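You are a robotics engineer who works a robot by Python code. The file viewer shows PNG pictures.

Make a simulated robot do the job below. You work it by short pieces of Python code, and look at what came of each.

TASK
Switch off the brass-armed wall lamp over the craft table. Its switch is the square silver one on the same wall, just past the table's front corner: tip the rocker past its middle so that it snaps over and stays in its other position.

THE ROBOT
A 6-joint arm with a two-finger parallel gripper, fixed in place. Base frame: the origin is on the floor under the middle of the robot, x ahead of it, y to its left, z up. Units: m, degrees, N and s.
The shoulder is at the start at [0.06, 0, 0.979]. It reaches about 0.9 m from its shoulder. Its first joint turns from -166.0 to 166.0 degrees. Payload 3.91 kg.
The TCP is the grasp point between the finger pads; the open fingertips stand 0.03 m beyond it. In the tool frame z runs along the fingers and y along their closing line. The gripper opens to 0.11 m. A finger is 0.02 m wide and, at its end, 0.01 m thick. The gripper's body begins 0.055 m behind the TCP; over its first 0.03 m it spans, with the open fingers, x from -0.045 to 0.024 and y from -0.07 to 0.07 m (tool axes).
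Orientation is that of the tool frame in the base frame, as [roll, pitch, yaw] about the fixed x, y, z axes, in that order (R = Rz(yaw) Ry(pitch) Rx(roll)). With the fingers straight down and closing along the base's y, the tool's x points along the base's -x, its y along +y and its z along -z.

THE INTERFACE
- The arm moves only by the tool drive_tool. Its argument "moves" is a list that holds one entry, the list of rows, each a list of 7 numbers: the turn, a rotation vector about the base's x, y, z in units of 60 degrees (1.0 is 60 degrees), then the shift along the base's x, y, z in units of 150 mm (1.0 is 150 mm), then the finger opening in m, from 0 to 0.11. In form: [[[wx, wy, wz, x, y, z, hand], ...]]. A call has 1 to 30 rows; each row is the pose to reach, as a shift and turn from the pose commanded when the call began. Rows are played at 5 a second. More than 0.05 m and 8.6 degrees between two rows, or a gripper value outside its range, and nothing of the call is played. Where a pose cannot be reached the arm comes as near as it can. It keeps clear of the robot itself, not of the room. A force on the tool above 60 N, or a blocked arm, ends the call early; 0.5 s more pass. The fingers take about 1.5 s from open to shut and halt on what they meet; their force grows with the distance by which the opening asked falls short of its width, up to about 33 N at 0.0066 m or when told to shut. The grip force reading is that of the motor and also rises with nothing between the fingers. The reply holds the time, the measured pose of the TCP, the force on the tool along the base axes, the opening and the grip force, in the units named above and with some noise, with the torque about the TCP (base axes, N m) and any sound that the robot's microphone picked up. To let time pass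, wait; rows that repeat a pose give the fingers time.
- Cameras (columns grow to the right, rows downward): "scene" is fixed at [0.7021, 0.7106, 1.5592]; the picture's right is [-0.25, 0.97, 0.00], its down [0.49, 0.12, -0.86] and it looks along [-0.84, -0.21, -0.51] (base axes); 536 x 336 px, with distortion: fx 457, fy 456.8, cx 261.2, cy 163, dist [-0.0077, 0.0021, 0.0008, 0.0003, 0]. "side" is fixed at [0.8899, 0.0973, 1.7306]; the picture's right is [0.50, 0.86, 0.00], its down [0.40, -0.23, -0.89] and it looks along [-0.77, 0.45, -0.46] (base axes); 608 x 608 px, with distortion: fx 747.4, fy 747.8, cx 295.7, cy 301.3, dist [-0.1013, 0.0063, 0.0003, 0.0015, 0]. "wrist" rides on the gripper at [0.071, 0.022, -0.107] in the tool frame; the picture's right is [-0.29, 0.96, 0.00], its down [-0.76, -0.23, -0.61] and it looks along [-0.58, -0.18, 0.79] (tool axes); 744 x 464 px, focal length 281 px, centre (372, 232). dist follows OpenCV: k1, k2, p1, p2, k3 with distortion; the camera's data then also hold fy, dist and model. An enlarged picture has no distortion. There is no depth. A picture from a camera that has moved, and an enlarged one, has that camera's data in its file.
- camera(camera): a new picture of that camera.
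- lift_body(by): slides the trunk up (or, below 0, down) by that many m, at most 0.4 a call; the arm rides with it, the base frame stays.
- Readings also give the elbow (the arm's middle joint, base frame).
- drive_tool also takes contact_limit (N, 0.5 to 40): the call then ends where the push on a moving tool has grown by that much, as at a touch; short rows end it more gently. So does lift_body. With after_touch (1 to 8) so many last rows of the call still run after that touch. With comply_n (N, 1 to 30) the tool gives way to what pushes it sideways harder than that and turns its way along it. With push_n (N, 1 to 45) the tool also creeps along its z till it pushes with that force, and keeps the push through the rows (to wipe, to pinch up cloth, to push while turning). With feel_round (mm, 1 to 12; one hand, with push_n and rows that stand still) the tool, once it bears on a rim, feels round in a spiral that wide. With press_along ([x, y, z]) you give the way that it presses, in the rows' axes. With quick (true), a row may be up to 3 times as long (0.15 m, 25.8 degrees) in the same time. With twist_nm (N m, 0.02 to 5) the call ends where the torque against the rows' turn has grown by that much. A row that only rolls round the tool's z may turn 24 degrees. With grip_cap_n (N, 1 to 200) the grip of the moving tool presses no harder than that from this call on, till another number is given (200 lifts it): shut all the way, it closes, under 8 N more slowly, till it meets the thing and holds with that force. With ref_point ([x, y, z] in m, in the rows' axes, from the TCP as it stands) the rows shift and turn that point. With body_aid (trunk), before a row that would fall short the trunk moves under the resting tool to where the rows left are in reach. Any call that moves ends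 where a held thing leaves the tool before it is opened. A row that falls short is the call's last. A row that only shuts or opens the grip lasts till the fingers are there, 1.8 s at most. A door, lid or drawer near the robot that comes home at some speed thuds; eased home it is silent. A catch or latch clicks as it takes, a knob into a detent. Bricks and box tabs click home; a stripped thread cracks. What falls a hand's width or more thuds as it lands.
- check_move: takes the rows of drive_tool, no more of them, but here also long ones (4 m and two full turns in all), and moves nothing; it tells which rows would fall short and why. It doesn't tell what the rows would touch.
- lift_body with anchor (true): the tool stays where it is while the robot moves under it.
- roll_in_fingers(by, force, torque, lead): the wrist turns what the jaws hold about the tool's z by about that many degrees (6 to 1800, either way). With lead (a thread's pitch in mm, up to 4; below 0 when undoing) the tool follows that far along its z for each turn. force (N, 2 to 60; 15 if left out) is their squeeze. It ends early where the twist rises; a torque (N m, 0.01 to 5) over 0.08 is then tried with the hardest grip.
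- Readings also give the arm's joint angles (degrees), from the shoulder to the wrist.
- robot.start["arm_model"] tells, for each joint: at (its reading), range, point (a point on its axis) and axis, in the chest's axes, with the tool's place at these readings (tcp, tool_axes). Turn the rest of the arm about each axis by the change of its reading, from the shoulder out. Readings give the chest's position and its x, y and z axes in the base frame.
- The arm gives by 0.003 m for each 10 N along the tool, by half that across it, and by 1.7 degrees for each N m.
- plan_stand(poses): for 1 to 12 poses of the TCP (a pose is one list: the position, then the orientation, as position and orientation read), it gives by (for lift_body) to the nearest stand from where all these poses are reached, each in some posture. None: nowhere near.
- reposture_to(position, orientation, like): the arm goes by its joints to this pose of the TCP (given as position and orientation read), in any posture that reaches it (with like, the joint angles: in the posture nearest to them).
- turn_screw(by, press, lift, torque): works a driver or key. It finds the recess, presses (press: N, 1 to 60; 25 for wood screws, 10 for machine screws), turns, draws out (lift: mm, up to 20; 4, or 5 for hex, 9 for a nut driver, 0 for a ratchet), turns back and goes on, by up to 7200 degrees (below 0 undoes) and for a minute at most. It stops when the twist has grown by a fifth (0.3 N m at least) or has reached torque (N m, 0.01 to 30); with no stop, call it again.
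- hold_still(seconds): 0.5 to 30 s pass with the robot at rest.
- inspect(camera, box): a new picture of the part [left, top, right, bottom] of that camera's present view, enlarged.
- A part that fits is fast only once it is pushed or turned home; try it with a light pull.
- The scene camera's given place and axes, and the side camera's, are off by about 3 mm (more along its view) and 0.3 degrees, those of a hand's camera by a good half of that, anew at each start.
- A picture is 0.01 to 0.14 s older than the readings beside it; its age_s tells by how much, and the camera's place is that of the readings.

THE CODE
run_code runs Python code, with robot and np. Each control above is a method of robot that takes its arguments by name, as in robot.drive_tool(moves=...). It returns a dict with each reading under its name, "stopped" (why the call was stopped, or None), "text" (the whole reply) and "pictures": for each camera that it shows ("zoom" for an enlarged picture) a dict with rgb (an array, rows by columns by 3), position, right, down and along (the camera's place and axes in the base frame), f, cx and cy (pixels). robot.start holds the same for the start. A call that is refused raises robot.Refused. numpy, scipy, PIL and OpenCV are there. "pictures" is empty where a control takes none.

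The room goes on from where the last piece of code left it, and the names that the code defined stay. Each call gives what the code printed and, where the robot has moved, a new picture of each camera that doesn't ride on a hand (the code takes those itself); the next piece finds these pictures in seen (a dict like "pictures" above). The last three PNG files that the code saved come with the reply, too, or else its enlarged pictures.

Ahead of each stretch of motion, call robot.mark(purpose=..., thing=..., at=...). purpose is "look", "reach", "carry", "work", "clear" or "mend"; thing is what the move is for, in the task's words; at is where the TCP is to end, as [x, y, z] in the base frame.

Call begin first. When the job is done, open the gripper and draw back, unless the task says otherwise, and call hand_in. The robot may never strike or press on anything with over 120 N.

Request:
begin()

```text
The code runs in /workdir/runs/start0.
t: 0.0
position: [0.1699, 0.36, 1.2413]
orientation: [-179.9, 0.0, -180.0]
wrist_force: [0.6, -0.1, -0.4]
ft_torque: [0.05, -0.01, -0.02]
grip_width: 0.11
grasp_force: 0.0
joint angles: [-73.0, 13.5, 0.0, 52.9, 0.0, 113.6, 73.0]
elbow: [0.0757, 0.0519, 1.3406]
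trunk travel left (down, up): [-0.419, 0.171]
chest position: [-0.0012, 0.0015, 0.9799]
chest axes: [[1.0, 0.0, 0.0001], [0.0, 1.0, -0.0011], [-0.0001, 0.0011, 1.0]]
at 0 s; pictures: scene, side
```

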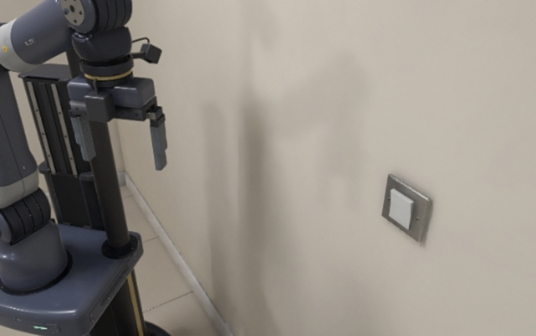

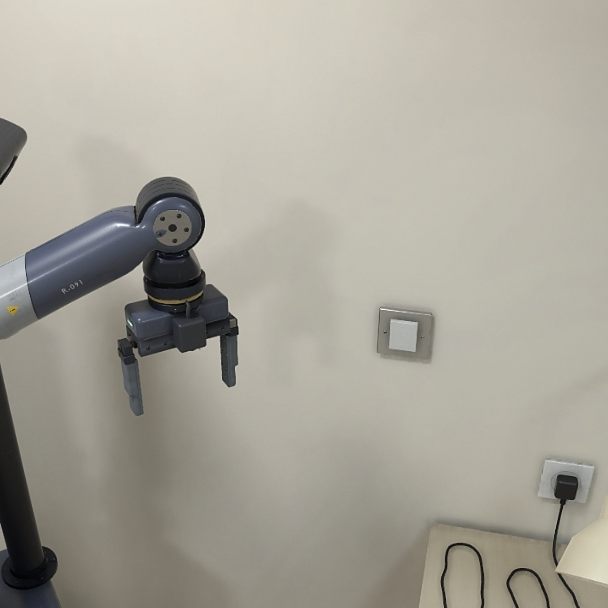

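```python
from PIL import Image
print(robot.start.keys())
print(robot.start['arm_model'])
z1=robot.inspect(camera='scene',box=[365,160,455,255])
z2=robot.inspect(camera='side',box=[355,285,455,385])
w=robot.camera(camera='wrist')
for n,z in (('z1',z1),('z2',z2),('w',w)):
    for k,p in z['pictures'].items():
        print(n,k,{a:b for a,b in p.items() if a!='rgb'},p['rgb'].shape)
        Image.fromarray(p['rgb']).save(n+'.png')
```

```text
dict_keys(['stopped', 'text', 't', 'position', 'orientation', 'wrist_force', 'ft_torque', 'grip_width', 'grasp_force', 'joint angles', 'elbow', 'trunk travel left (down, up)', 'chest position', 'chest axes', 'pictures', 'arm_model'])
{'at': [-73.0, 13.49, 0.0, 52.94, 0.0, 113.57, 73.0], 'range': [[-164.0, 164.0], [-84.0, 118.0], [0.0, 0.0], [2.0, 152.0], [-164.0, 164.0], [-115.0, 115.0], [-172.0, 172.0]], 'point': [[0.0601, -0.0009, -0.1655], [0.0601, -0.0011, 0.0002], [0.0675, 0.0231, 0.1064], [0.0764, 0.0517, 0.3612], [0.1087, 0.1574, 0.3768], [0.17, 0.3576, 0.4684], [0.17, 0.3577, 0.3984]], 'axis': [[-0.0001, 0.0011, -1.0], [-0.9563, 0.2924, 0.0004], [0.0, 0.0, 0.0], [-0.9563, 0.2924, 0.0004], [0.268, 0.8761, 0.4008], [-0.9563, 0.2924, 0.0004], [0.0, 0.0011, -1.0]], 'slides': [False, False, False, False, False, False, False], 'tcp': [0.17, 0.3578, 0.2634], 'tool_axes': [[-1.0, 0.0, 0.0], [0.0, 1.0, 0.0011], [0.0, 0.0011, -1.0]]}
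z1 zoom {'position': array([0.7021, 0.7106, 1.5592]), 'right': array([-0.2459,  0.9693,  0.    ]), 'down': array([ 0.4919,  0.1248, -0.8617]), 'along': array([-0.8352, -0.2119, -0.5075]), 'f': 1594.0, 'cx': -251.4, 'cy': 10.7, 'age_s': 0.044} (332, 536, 3)
z2 zoom {'position': array([0.8899, 0.0973, 1.7306]), 'right': array([0.5047, 0.8633, 0.    ]), 'down': array([ 0.397 , -0.2321, -0.888 ]), 'along': array([-0.7666,  0.4482, -0.4599]), 'f': 4513.5, 'cx': -358.6, 'cy': 99.5, 'age_s': 0.042} (608, 608, 3)
w wrist {'position': array([0.0967, 0.3817, 1.3477]), 'right': array([2.902e-01, 9.570e-01, 4.000e-04]), 'down': array([ 0.7583, -0.2303,  0.6099]), 'along': array([ 0.5837, -0.1767, -0.7924]), 'f': 281.1, 'cx': 372.0, 'cy': 232.0, 'age_s': 0.038} (464, 744, 3)
at 0 s; pictures: z1.png, z2.png, w.png
```

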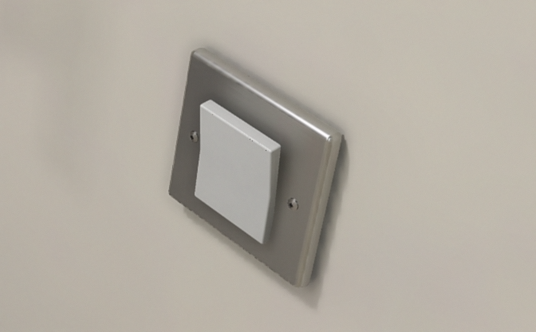

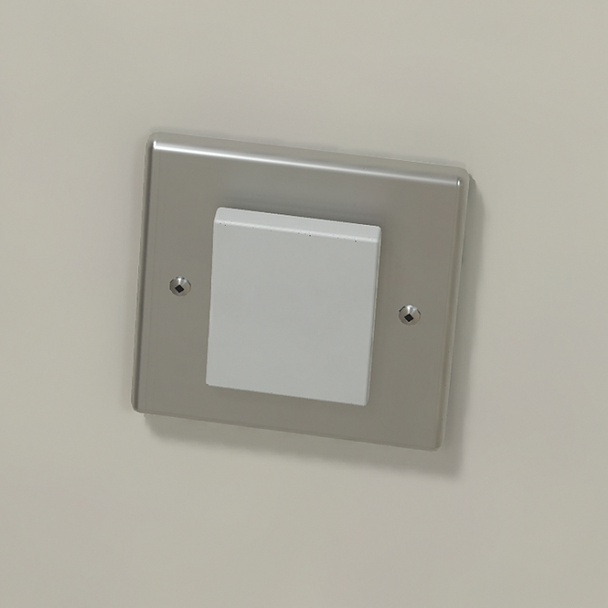

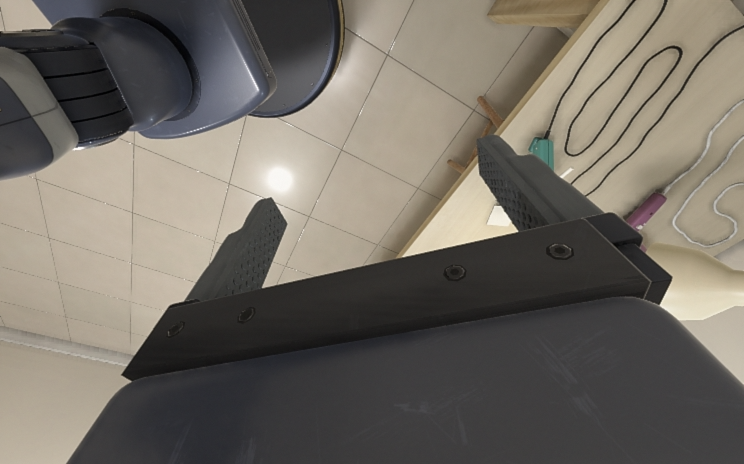

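```python
def ray(p,u,v):
    d=p['along']+p['right']*(u-p['cx'])/p['f']+p['down']*(v-p['cy'])/p['f']
    return np.array(p['position']),d/np.linalg.norm(d)
def tri(*rays):
    A=np.zeros((3,3));b=np.zeros(3)
    for o,d in rays:
        M=np.eye(3)-np.outer(d,d);A+=M;b+=M@o
    x=np.linalg.solve(A,b)
    return x,[np.linalg.norm(np.cross(x-o,d)) for o,d in rays]
p1=z1['pictures']['zoom'];p2=z2['pictures']['zoom']
pts={'sL':((194,136),(180,286)),'sR':((293,204),(409,314)),'rTL':((200,106),(215,222)),'rTR':((272,152),(379,241)),'rBR':((263,243),(366,405)),'rBL':((195,195),(206,384)),
'pTL':((193,54),(153,146)),'pTR':((331,139),(462,183)),'pBR':((297,285),(440,448)),'pBL':((168,191),(133,408))}
P={}
for k,(a,b) in pts.items():
    x,e=tri(ray(p1,*a),ray(p2,*b));P[k]=x
    print(k,x.round(4),np.round(e,4))
Image.fromarray(p1['rgb']).crop((150,30,370,310)).resize((880,1120),Image.BICUBIC).save('z1b.png')
Image.fromarray(p2['rgb']).crop((110,110,490,480)).resize((1140,1110),Image.BICUBIC).save('z2b.png')
```

```text
sL [0.0418 0.7631 1.1202] [0. 0.]
sR [0.0857 0.8069 1.1204] [0.0001 0.0001]
rTL [0.0561 0.7623 1.1469] [0.0002 0.0002]
rTR [0.0865 0.7935 1.1472] [0. 0.]
rBR [0.0812 0.7983 1.0925] [0.0003 0.0003]
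rBL [0.0503 0.7675 1.0921] [0. 0.]
pTL [0.0343 0.7569 1.1613] [0.0002 0.0002]
pTR [0.0919 0.8156 1.1614] [0.0002 0.0002]
pBR [0.0937 0.8149 1.0807] [0.0006 0.0006]
pBL [0.0332 0.756  1.0795] [0.0003 0.0003]
at 0 s; pictures: z1b.png, z2b.png
```

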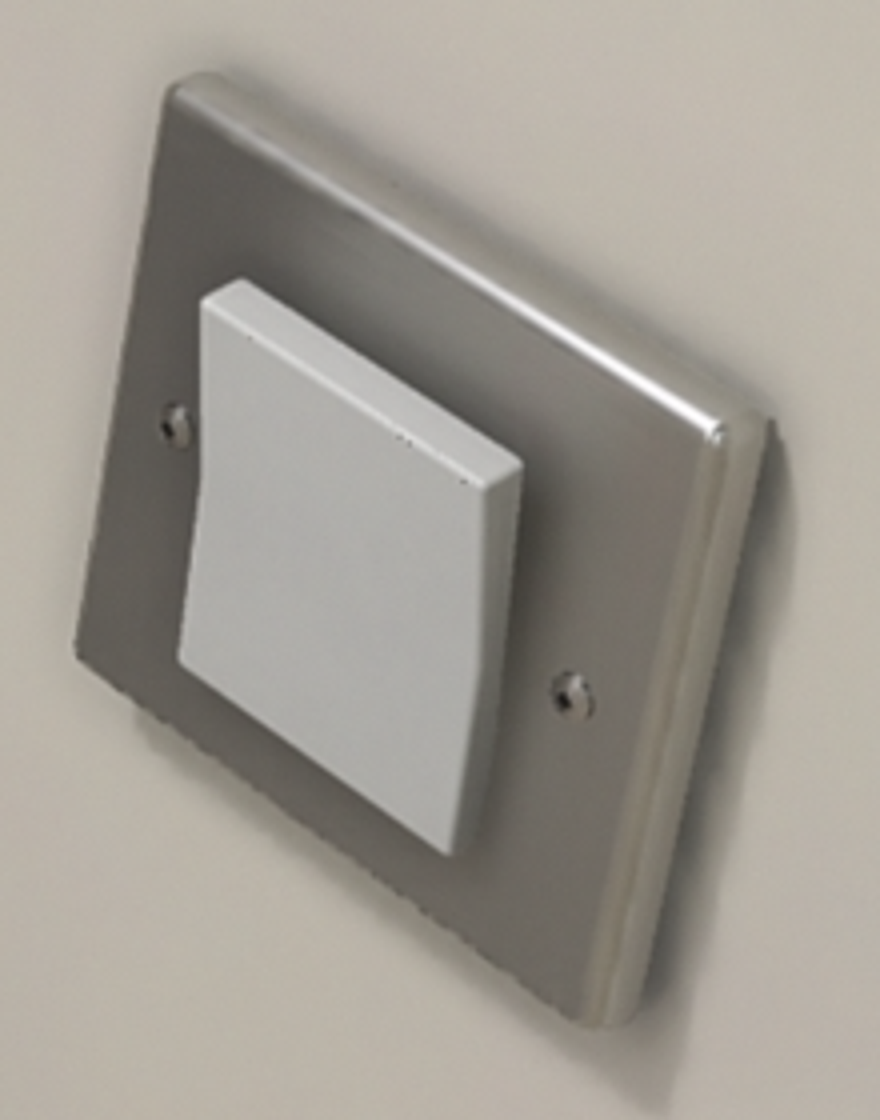

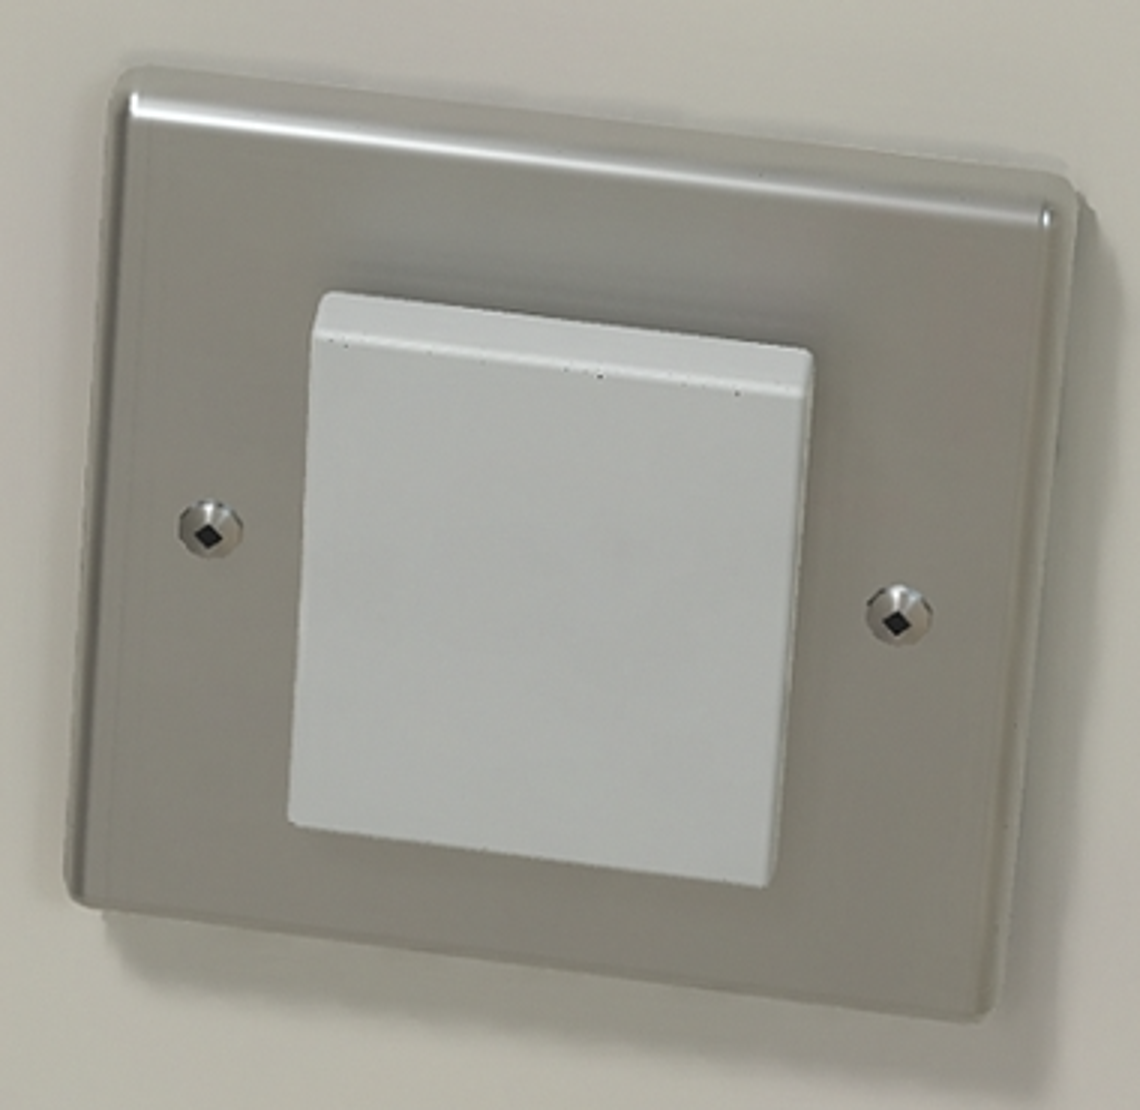

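```python
from scipy.spatial.transform import Rotation as Rot
import cv2
t=np.array([1,1,0.])/np.sqrt(2); n=np.array([1,-1,0.])/np.sqrt(2); up=np.array([0,0,1.])
for k,x in P.items(): print(k,round(x@t,4),round(x@n,4),round(x[2],4))
R0=Rot.from_euler('xyz',robot.start['orientation'],degrees=True)
p0=np.array(robot.start['position'])
Rg=Rot.from_matrix(np.column_stack([up,np.cross(-n,up),-n]))
rv=(Rg*R0.inv()).as_rotvec(degrees=True)
print(rv,np.linalg.norm(rv),Rg.as_euler('xyz',degrees=True))
tc=np.mean([P[k]@t for k in ('rTL','rTR','rBL','rBR')])
C=t*tc+n*(-0.500)+up*1.138
pre=C+n*(0.03+0.03)
print(C,pre)
N=18
rows=[]
for i in range(1,N+1):
    u=i/N; s=0.5*u+0.5*(3*u*u-2*u**3)
    rows.append([*(rv*s/60),*((pre-p0)*s/0.15),max(0,0.11*(1-u*1.4))])
print(np.abs(np.diff(np.array(rows),axis=0)).max(0))
print(robot.check_move(moves=[rows])['text'])
z3=robot.inspect(camera='side',box=[408,408,608,608])
z4=robot.inspect(camera='side',box=[100,300,260,440])
Image.fromarray(z3['pictures']['zoom']['rgb']).save('z3.png')
Image.fromarray(z4['pictures']['zoom']['rgb']).save('z4.png')
sp=robot.start['pictures']['side']; print({a:b for a,b in sp.items() if a!='rgb'})
print(tri(ray(sp,570,580),ray(w['pictures']['wrist'],650,250)))
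```

```text
sL 0.5691 -0.51 1.1202
sR 0.6311 -0.51 1.1204
rTL 0.5787 -0.4993 1.1469
rTR 0.6222 -0.4999 1.1472
rBR 0.6219 -0.5071 1.0925
rBL 0.5783 -0.5072 1.0921
pTL 0.5595 -0.511 1.1613
pTR 0.6417 -0.5117 1.1614
pBR 0.6424 -0.5099 1.0807
pBL 0.558 -0.5111 1.0795
[ 35.25376412  84.90048247 -35.25376412] 98.45683161969788 [-45. -90.   0.]
[0.07090771 0.77801449 1.138     ] [0.11333411 0.73558808 1.138     ]
[0.04070222 0.09802182 0.04070222 0.02612325 0.17345403 0.04770599
 0.00855556]
every row is in reach
{'position': array([0.8899, 0.0973, 1.7306]), 'right': array([0.5047, 0.8633, 0.    ]), 'down': array([ 0.397 , -0.2321, -0.888 ]), 'along': array([-0.7666,  0.4482, -0.4599]), 'f': 747.4, 'cx': 295.7, 'cy': 301.3, 'fy': 747.8, 'dist': array([-0.1013,  0.0063,  0.0003,  0.0015,  0.    ]), 'model': 'radial', 'age_s': 0.042}
(array([0.49868907, 0.71074458, 1.01756377]), [np.float64(0.001409825237708858), np.float64(0.0014098252377089651)])
at 0 s; pictures: scene, side, z3.png, z4.png
```

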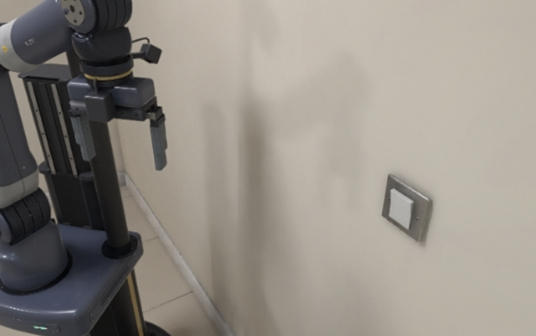

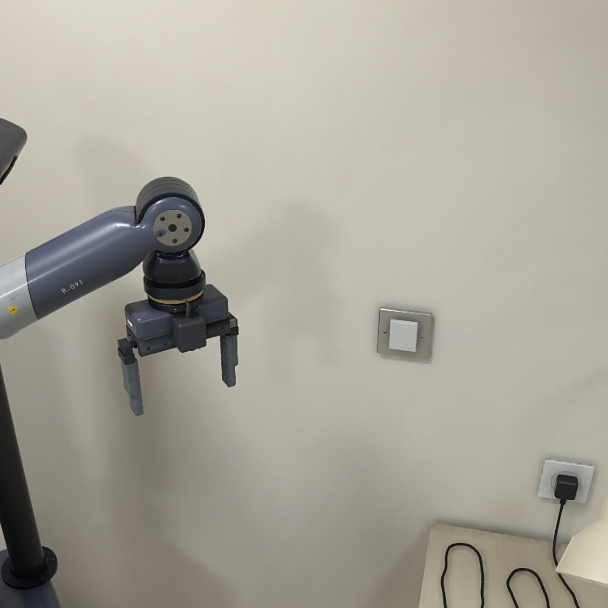

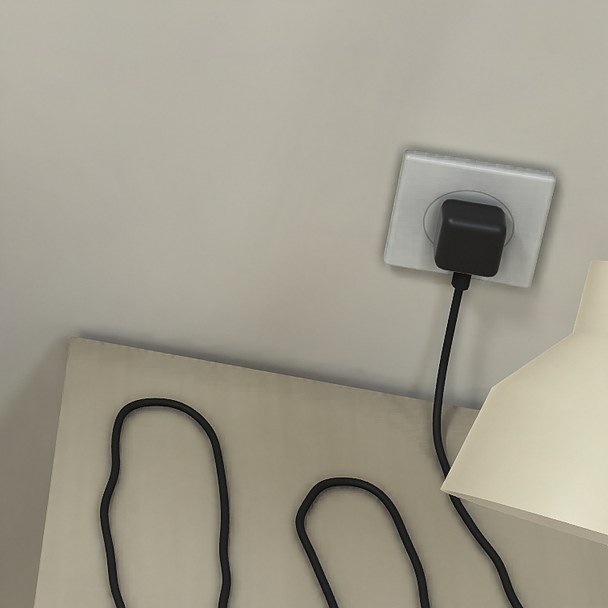

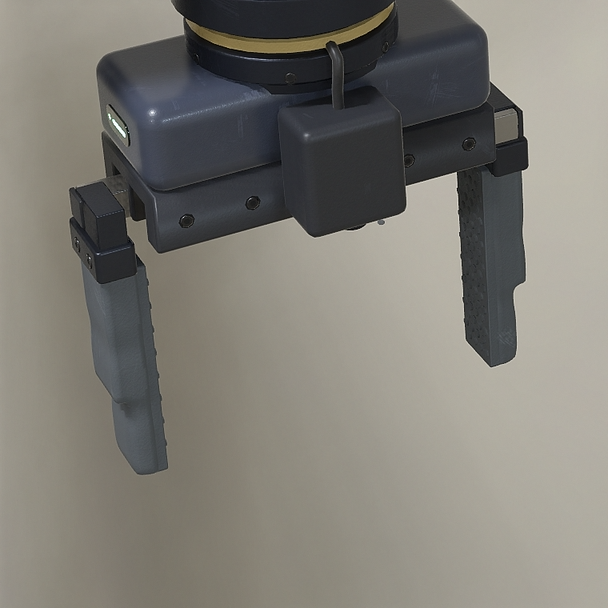

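```python
robot.mark(purpose='reach',thing='rocker of the square silver switch',at=[float(v) for v in pre])
r=robot.drive_tool(moves=[[[float(v) for v in row] for row in rows]])
print(r['text'])
a=robot.inspect(camera='scene',box=[335,150,455,255])['pictures']['zoom']
b=robot.inspect(camera='side',box=[345,285,465,405])['pictures']['zoom']
c=robot.camera(camera='wrist')['pictures']['wrist']
for nm,p in (('a',a),('b',b),('c',c)):
    Image.fromarray(p['rgb']).save(nm+'.png')
```

```text
t: 4.7
position: [0.1121, 0.7346, 1.1397]
orientation: [-134.8, -89.8, 89.8]
wrist_force: [-0.3, -0.4, 0.4]
ft_torque: [0.02, 0.01, 0.0]
grip_width: 0.0
grasp_force: 24.0
joint angles: [-71.3, 56.9, 0.0, 38.4, 92.5, 63.8, 84.2]
elbow: [0.152, 0.2699, 1.2017]
joints allow a turn about the tool's z of: [80.0, -250.0]
trunk travel left (down, up): [-0.419, 0.171]
chest position: [-0.0003, 0.0016, 0.979]
chest axes: [[1.0, 0.0, -0.0001], [0.0, 1.0, -0.0019], [0.0001, 0.0019, 1.0]]
at 5 s; pictures: scene, side, a.png, b.png, c.png
```

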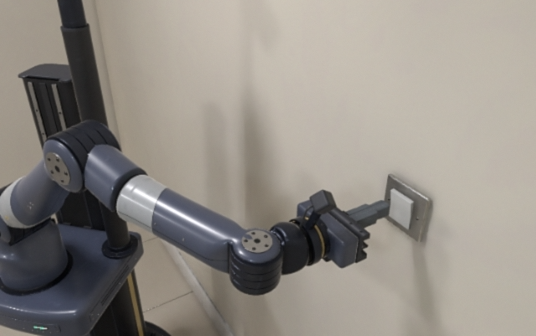

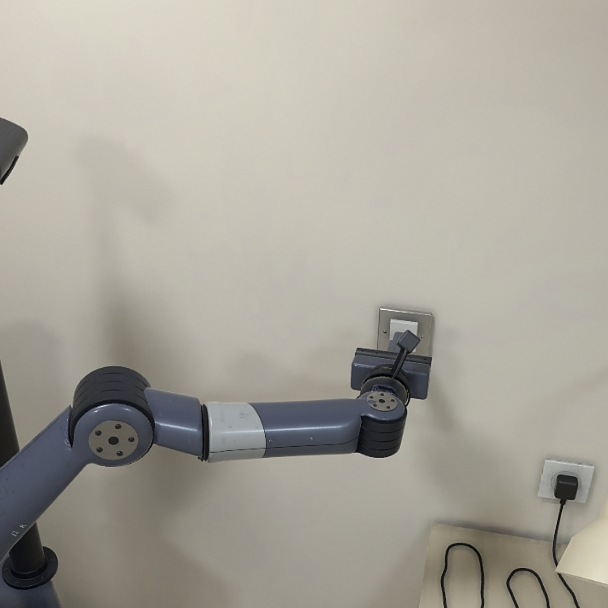

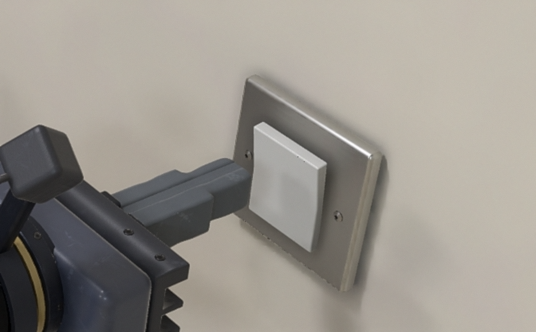

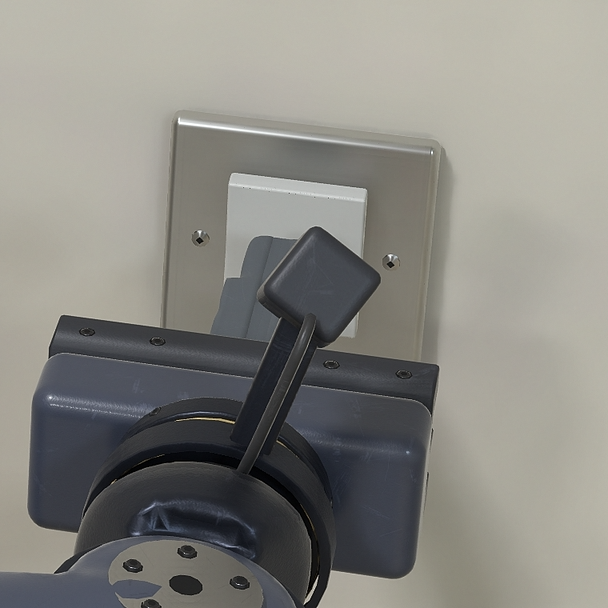

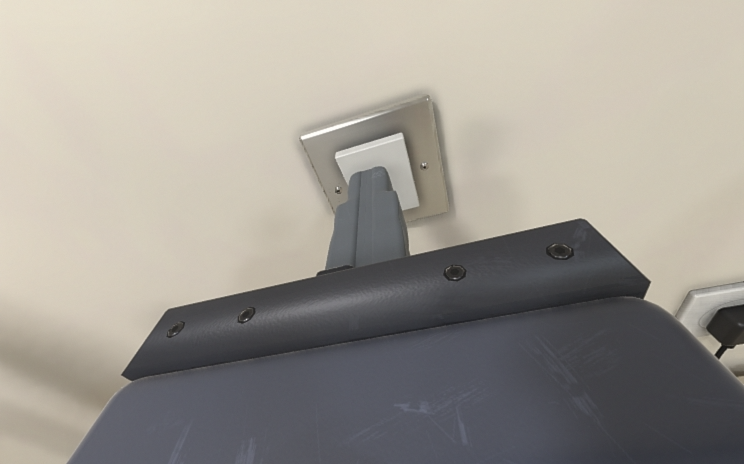

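```python
def tnz(x): return np.round([x@t,x@n,x[2]],4)
print('tcp',tnz(np.array(r['position'])))
x,e=tri(ray(a,234,163),ray(b,273,237)); print('tip top mid',tnz(x),e)
for k,uv in (('sL',(338,190)),('sR',(424,165.5)),('rTL',(335.5,157)),('rTR',(403,137))):
    x,e=tri(ray(p1,*pts[k][0]),ray(p2,*pts[k][1]),ray(c,*uv)); print(k,tnz(x),np.round(e,4))
    o,d=ray(c,*uv); s=(P[k]@n-o@n)/(d@n); print('   wrist on plane',tnz(o+s*d))
before={k:v['rgb'].copy() for k,v in seen.items()}
```

```text
tcp [ 0.5987 -0.4402  1.1397]
tip top mid [ 0.597  -0.4681  1.1474] [np.float64(0.00040630892655767046), np.float64(0.00040630892655773985)]
sL [ 0.5695 -0.5092  1.1217] [0.0008 0.0009 0.0016]
   wrist on plane [ 0.5691 -0.51    1.1231]
sR [ 0.6314 -0.5093  1.1219] [0.001  0.0009 0.0018]
   wrist on plane [ 0.631  -0.51    1.1236]
rTL [ 0.5796 -0.4974  1.1492] [0.0012 0.0011 0.0017]
   wrist on plane [ 0.5792 -0.4993  1.1504]
rTR [ 0.6224 -0.499   1.1487] [0.0009 0.0009 0.0016]
   wrist on plane [ 0.6219 -0.4999  1.15  ]
at 5 s; pictures: none, as the robot has not moved
```

```python
ds=[0.005,0.010,0.015,0.020,0.024,0.027,0.029,0.031,0.033,0.0345,0.036,0.0375,0.0385]
rows=[[0,0,0,*[float(v) for v in ((-n*d+(t*0.0015-up*0.001)*min(1,d/0.02))/0.15)],0.0] for d in ds]
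end=np.array(r['position'])+np.array(rows[-1][3:6])*0.15
robot.mark(purpose='work',thing='rocker of the square silver switch',at=[float(v) for v in end])
r2=robot.drive_tool(moves=[rows],contact_limit=10)
print(r2['text'],r2['stopped'],tnz(np.array(r2['position'])))
a=robot.inspect(camera='scene',box=[365,160,455,255])['pictures']['zoom']
c=robot.camera(camera='wrist')['pictures']['wrist']
for nm,p in (('a',a),('c',c)):
    Image.fromarray(p['rgb']).save(nm+'.png')
```

```text
t: 7.5
position: [0.0899, 0.7602, 1.1378]
orientation: [-145.2, -89.6, 100.4]
wrist_force: [5.1, -8.9, -0.5]
ft_torque: [-0.09, -0.05, 0.06]
grip_width: 0.0
grasp_force: 24.5
joint angles: [-74.1, 60.9, 0.0, 31.1, 90.8, 61.0, 87.9]
elbow: [0.1444, 0.2922, 1.1827]
joints allow a turn about the tool's z of: [80.0, -260.0]
trunk travel left (down, up): [-0.419, 0.171]
chest position: [-0.0004, 0.0018, 0.9785]
chest axes: [[1.0, -0.0005, -0.0006], [0.0005, 1.0, -0.0013], [0.0006, 0.0013, 1.0]]
heard: click None [ 0.6011 -0.474   1.1378]
at 7 s; pictures: scene, side, a.png, c.png
```

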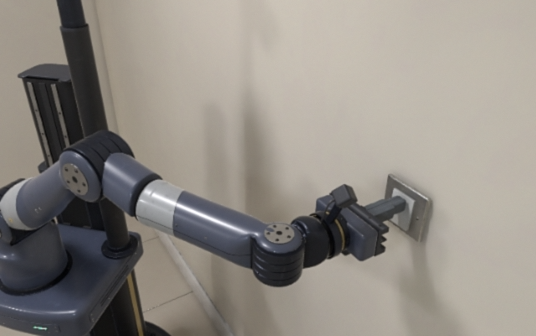

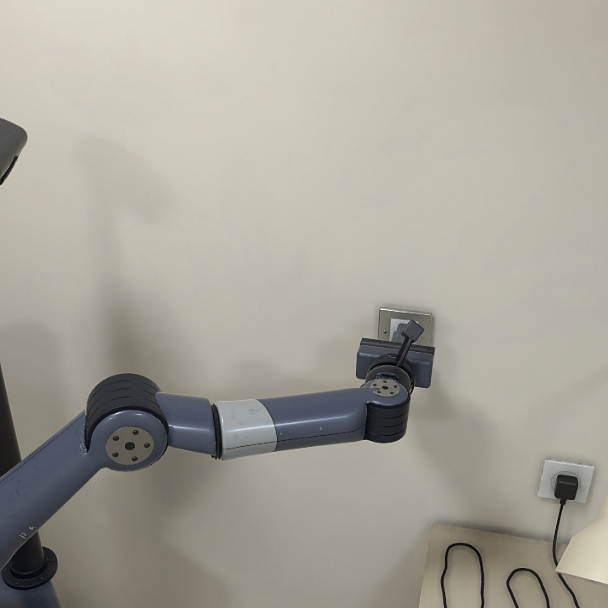

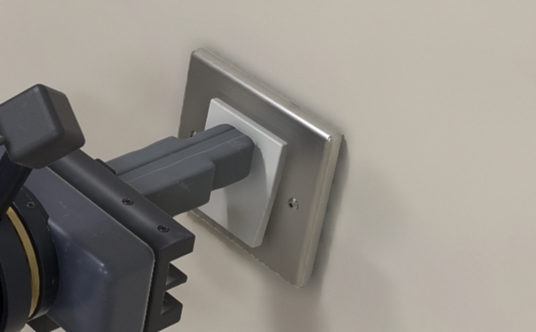

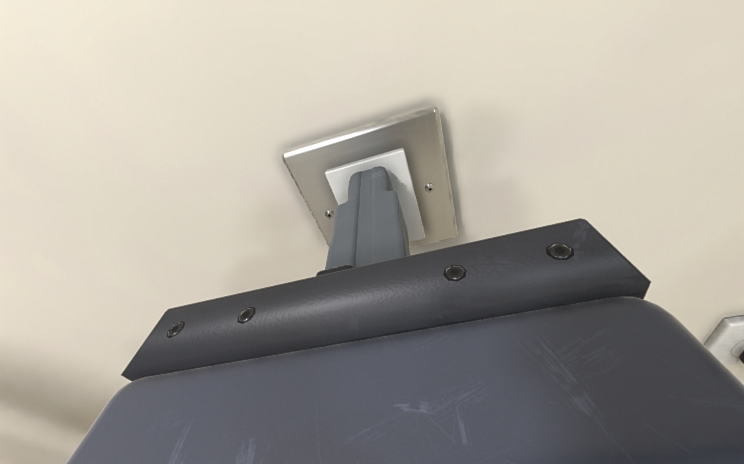

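```python
ds=[0.008,0.022,0.04,0.06,0.08,0.098,0.112,0.12]
gs=[0,0,0.02,0.04,0.06,0.08,0.10,0.11]
rows=[[0,0,0,*[float(v) for v in (n*d/0.15)],g] for d,g in zip(ds,gs)]
print(robot.check_move(moves=[rows])['text'])
robot.mark(purpose='clear',thing='square silver switch',at=[float(v) for v in end+n*0.12])
r3=robot.drive_tool(moves=[rows])
print(r3['text'])
a=robot.inspect(camera='scene',box=[365,160,455,255])['pictures']['zoom']
b=robot.inspect(camera='side',box=[355,285,455,385])['pictures']['zoom']
c=robot.camera(camera='wrist')['pictures']['wrist']
Image.fromarray(np.hstack([p1['rgb'],a['rgb']])).save('a.png')
Image.fromarray(np.hstack([p2['rgb'],b['rgb']])).save('b.png')
Image.fromarray(c['rgb']).save('c.png')
```

```text
every row is in reach
t: 9.3
position: [0.1716, 0.6768, 1.1384]
orientation: [-70.1, -89.7, 24.8]
wrist_force: [0.2, 0.5, -0.2]
ft_torque: [-0.04, -0.02, 0.03]
grip_width: 0.1099
grasp_force: 0.0
joint angles: [-64.2, 51.0, 0.0, 49.8, 93.9, 70.9, 78.7]
elbow: [0.1764, 0.2372, 1.2302]
joints allow a turn about the tool's z of: [90.0, -250.0]
trunk travel left (down, up): [-0.419, 0.171]
chest position: [-0.0007, 0.0023, 0.9785]
chest axes: [[1.0, 0.0, -0.0003], [0.0, 1.0, -0.0017], [0.0003, 0.0017, 1.0]]
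at 9 s; pictures: scene, side, a.png, b.png, c.png
```

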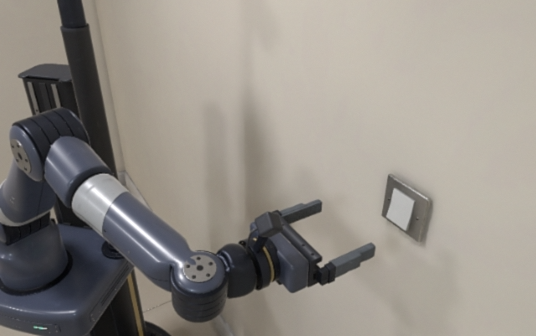

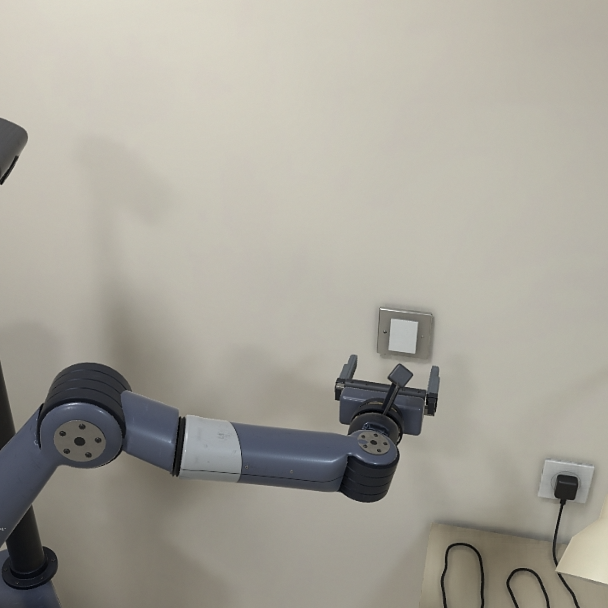

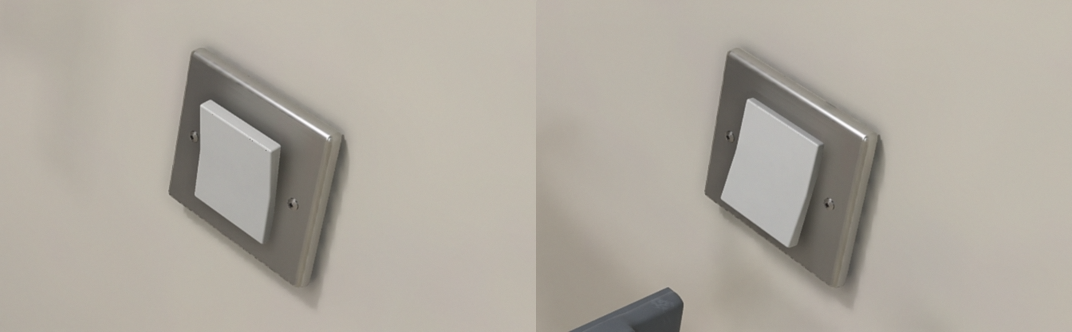

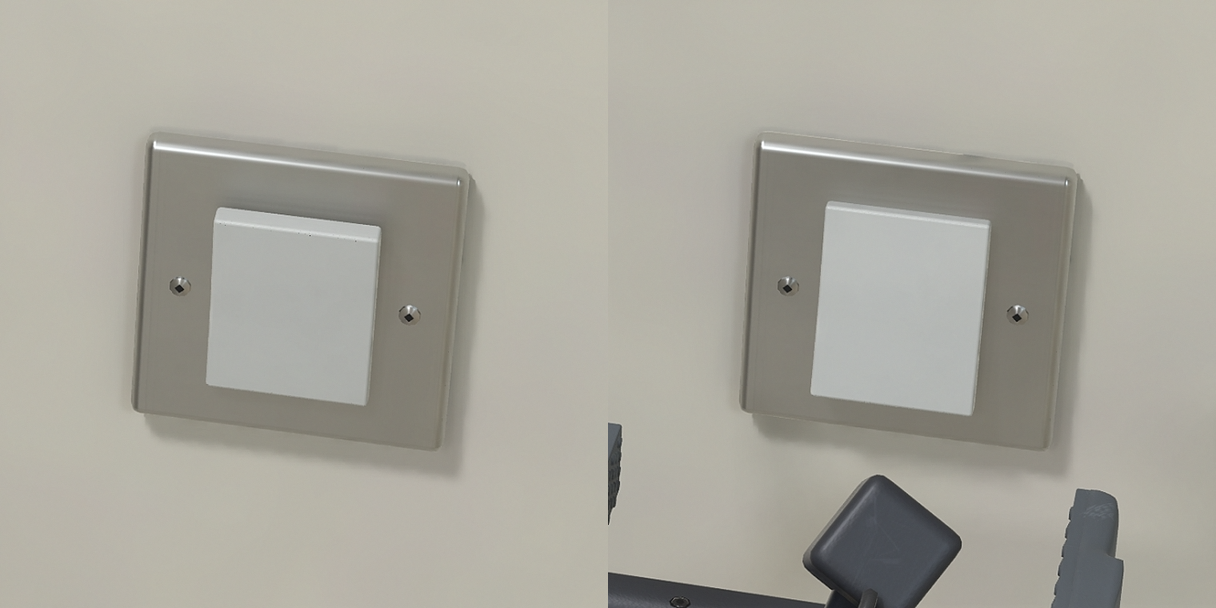

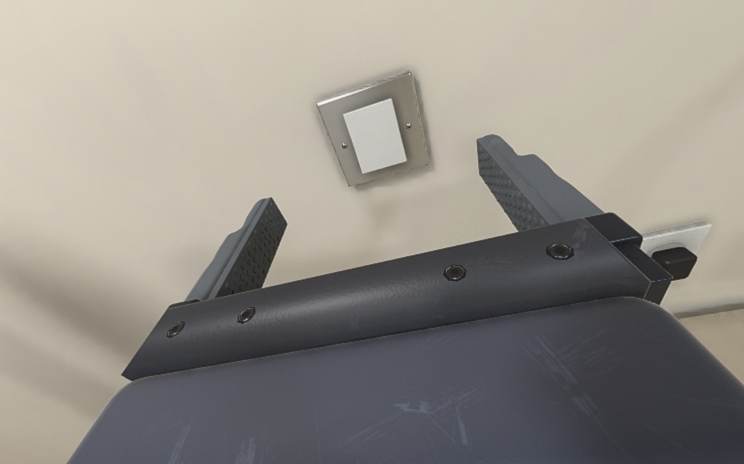

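```python
s0=robot.start['pictures']['side']['rgb'].astype(float); s1=robot.camera(camera='side')['pictures']['side']['rgb'].astype(float); sb=before['side'].astype(float)
for nm,(x0,y0,x1,y1) in {'top right':(540,10,600,80),'top left':(20,10,100,80),'mid right':(550,200,600,280),'table':(485,545,505,600),'shade':(580,545,600,570)}.items():
    print(nm,*[s[y0:y1,x0:x1].mean((0,1)).round(1) for s in (s0,sb,s1)])
Image.fromarray(np.hstack([sb,s1,np.clip(128+6*(s1-sb),0,255)]).astype(np.uint8)).save('d.png')
```

```text
top right [183.5 178.2 166.1] [183.  177.8 165.8] [181.8 176.7 165. ]
top left [213.  207.9 195.7] [213.7 208.7 196.4] [213.2 208.3 196.1]
mid right [184.5 181.1 169.9] [184.8 181.4 170.2] [183.8 180.5 169.7]
table [152.7 145.1 125.1] [127.1 119.6 101. ] [117.7 110.1  92.3]
shade [209.8 205.2 181.4] [208.6 204.  180.5] [208.5 203.8 180.3]
at 9 s; pictures: d.png
```

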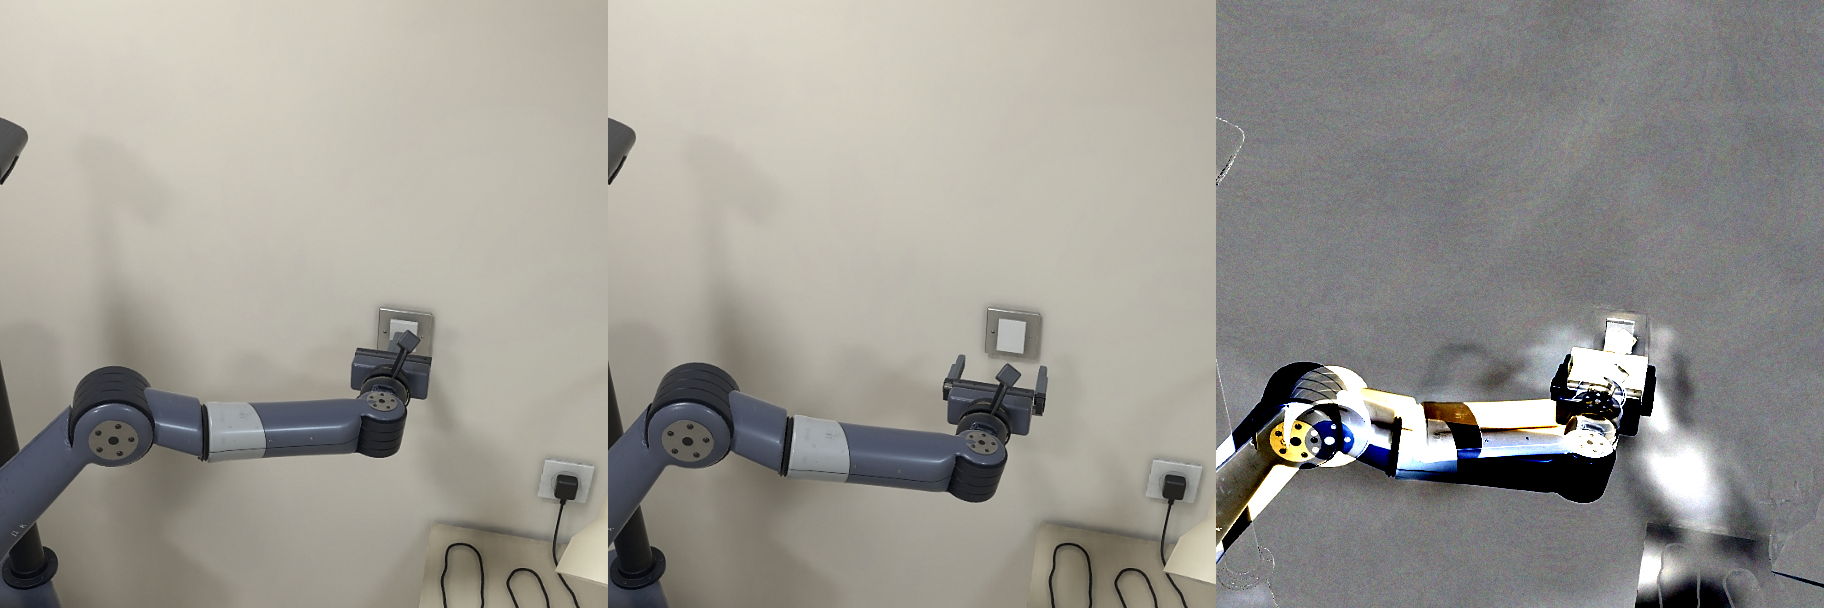

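Request:
hand_in()

```text
Handed in.
```

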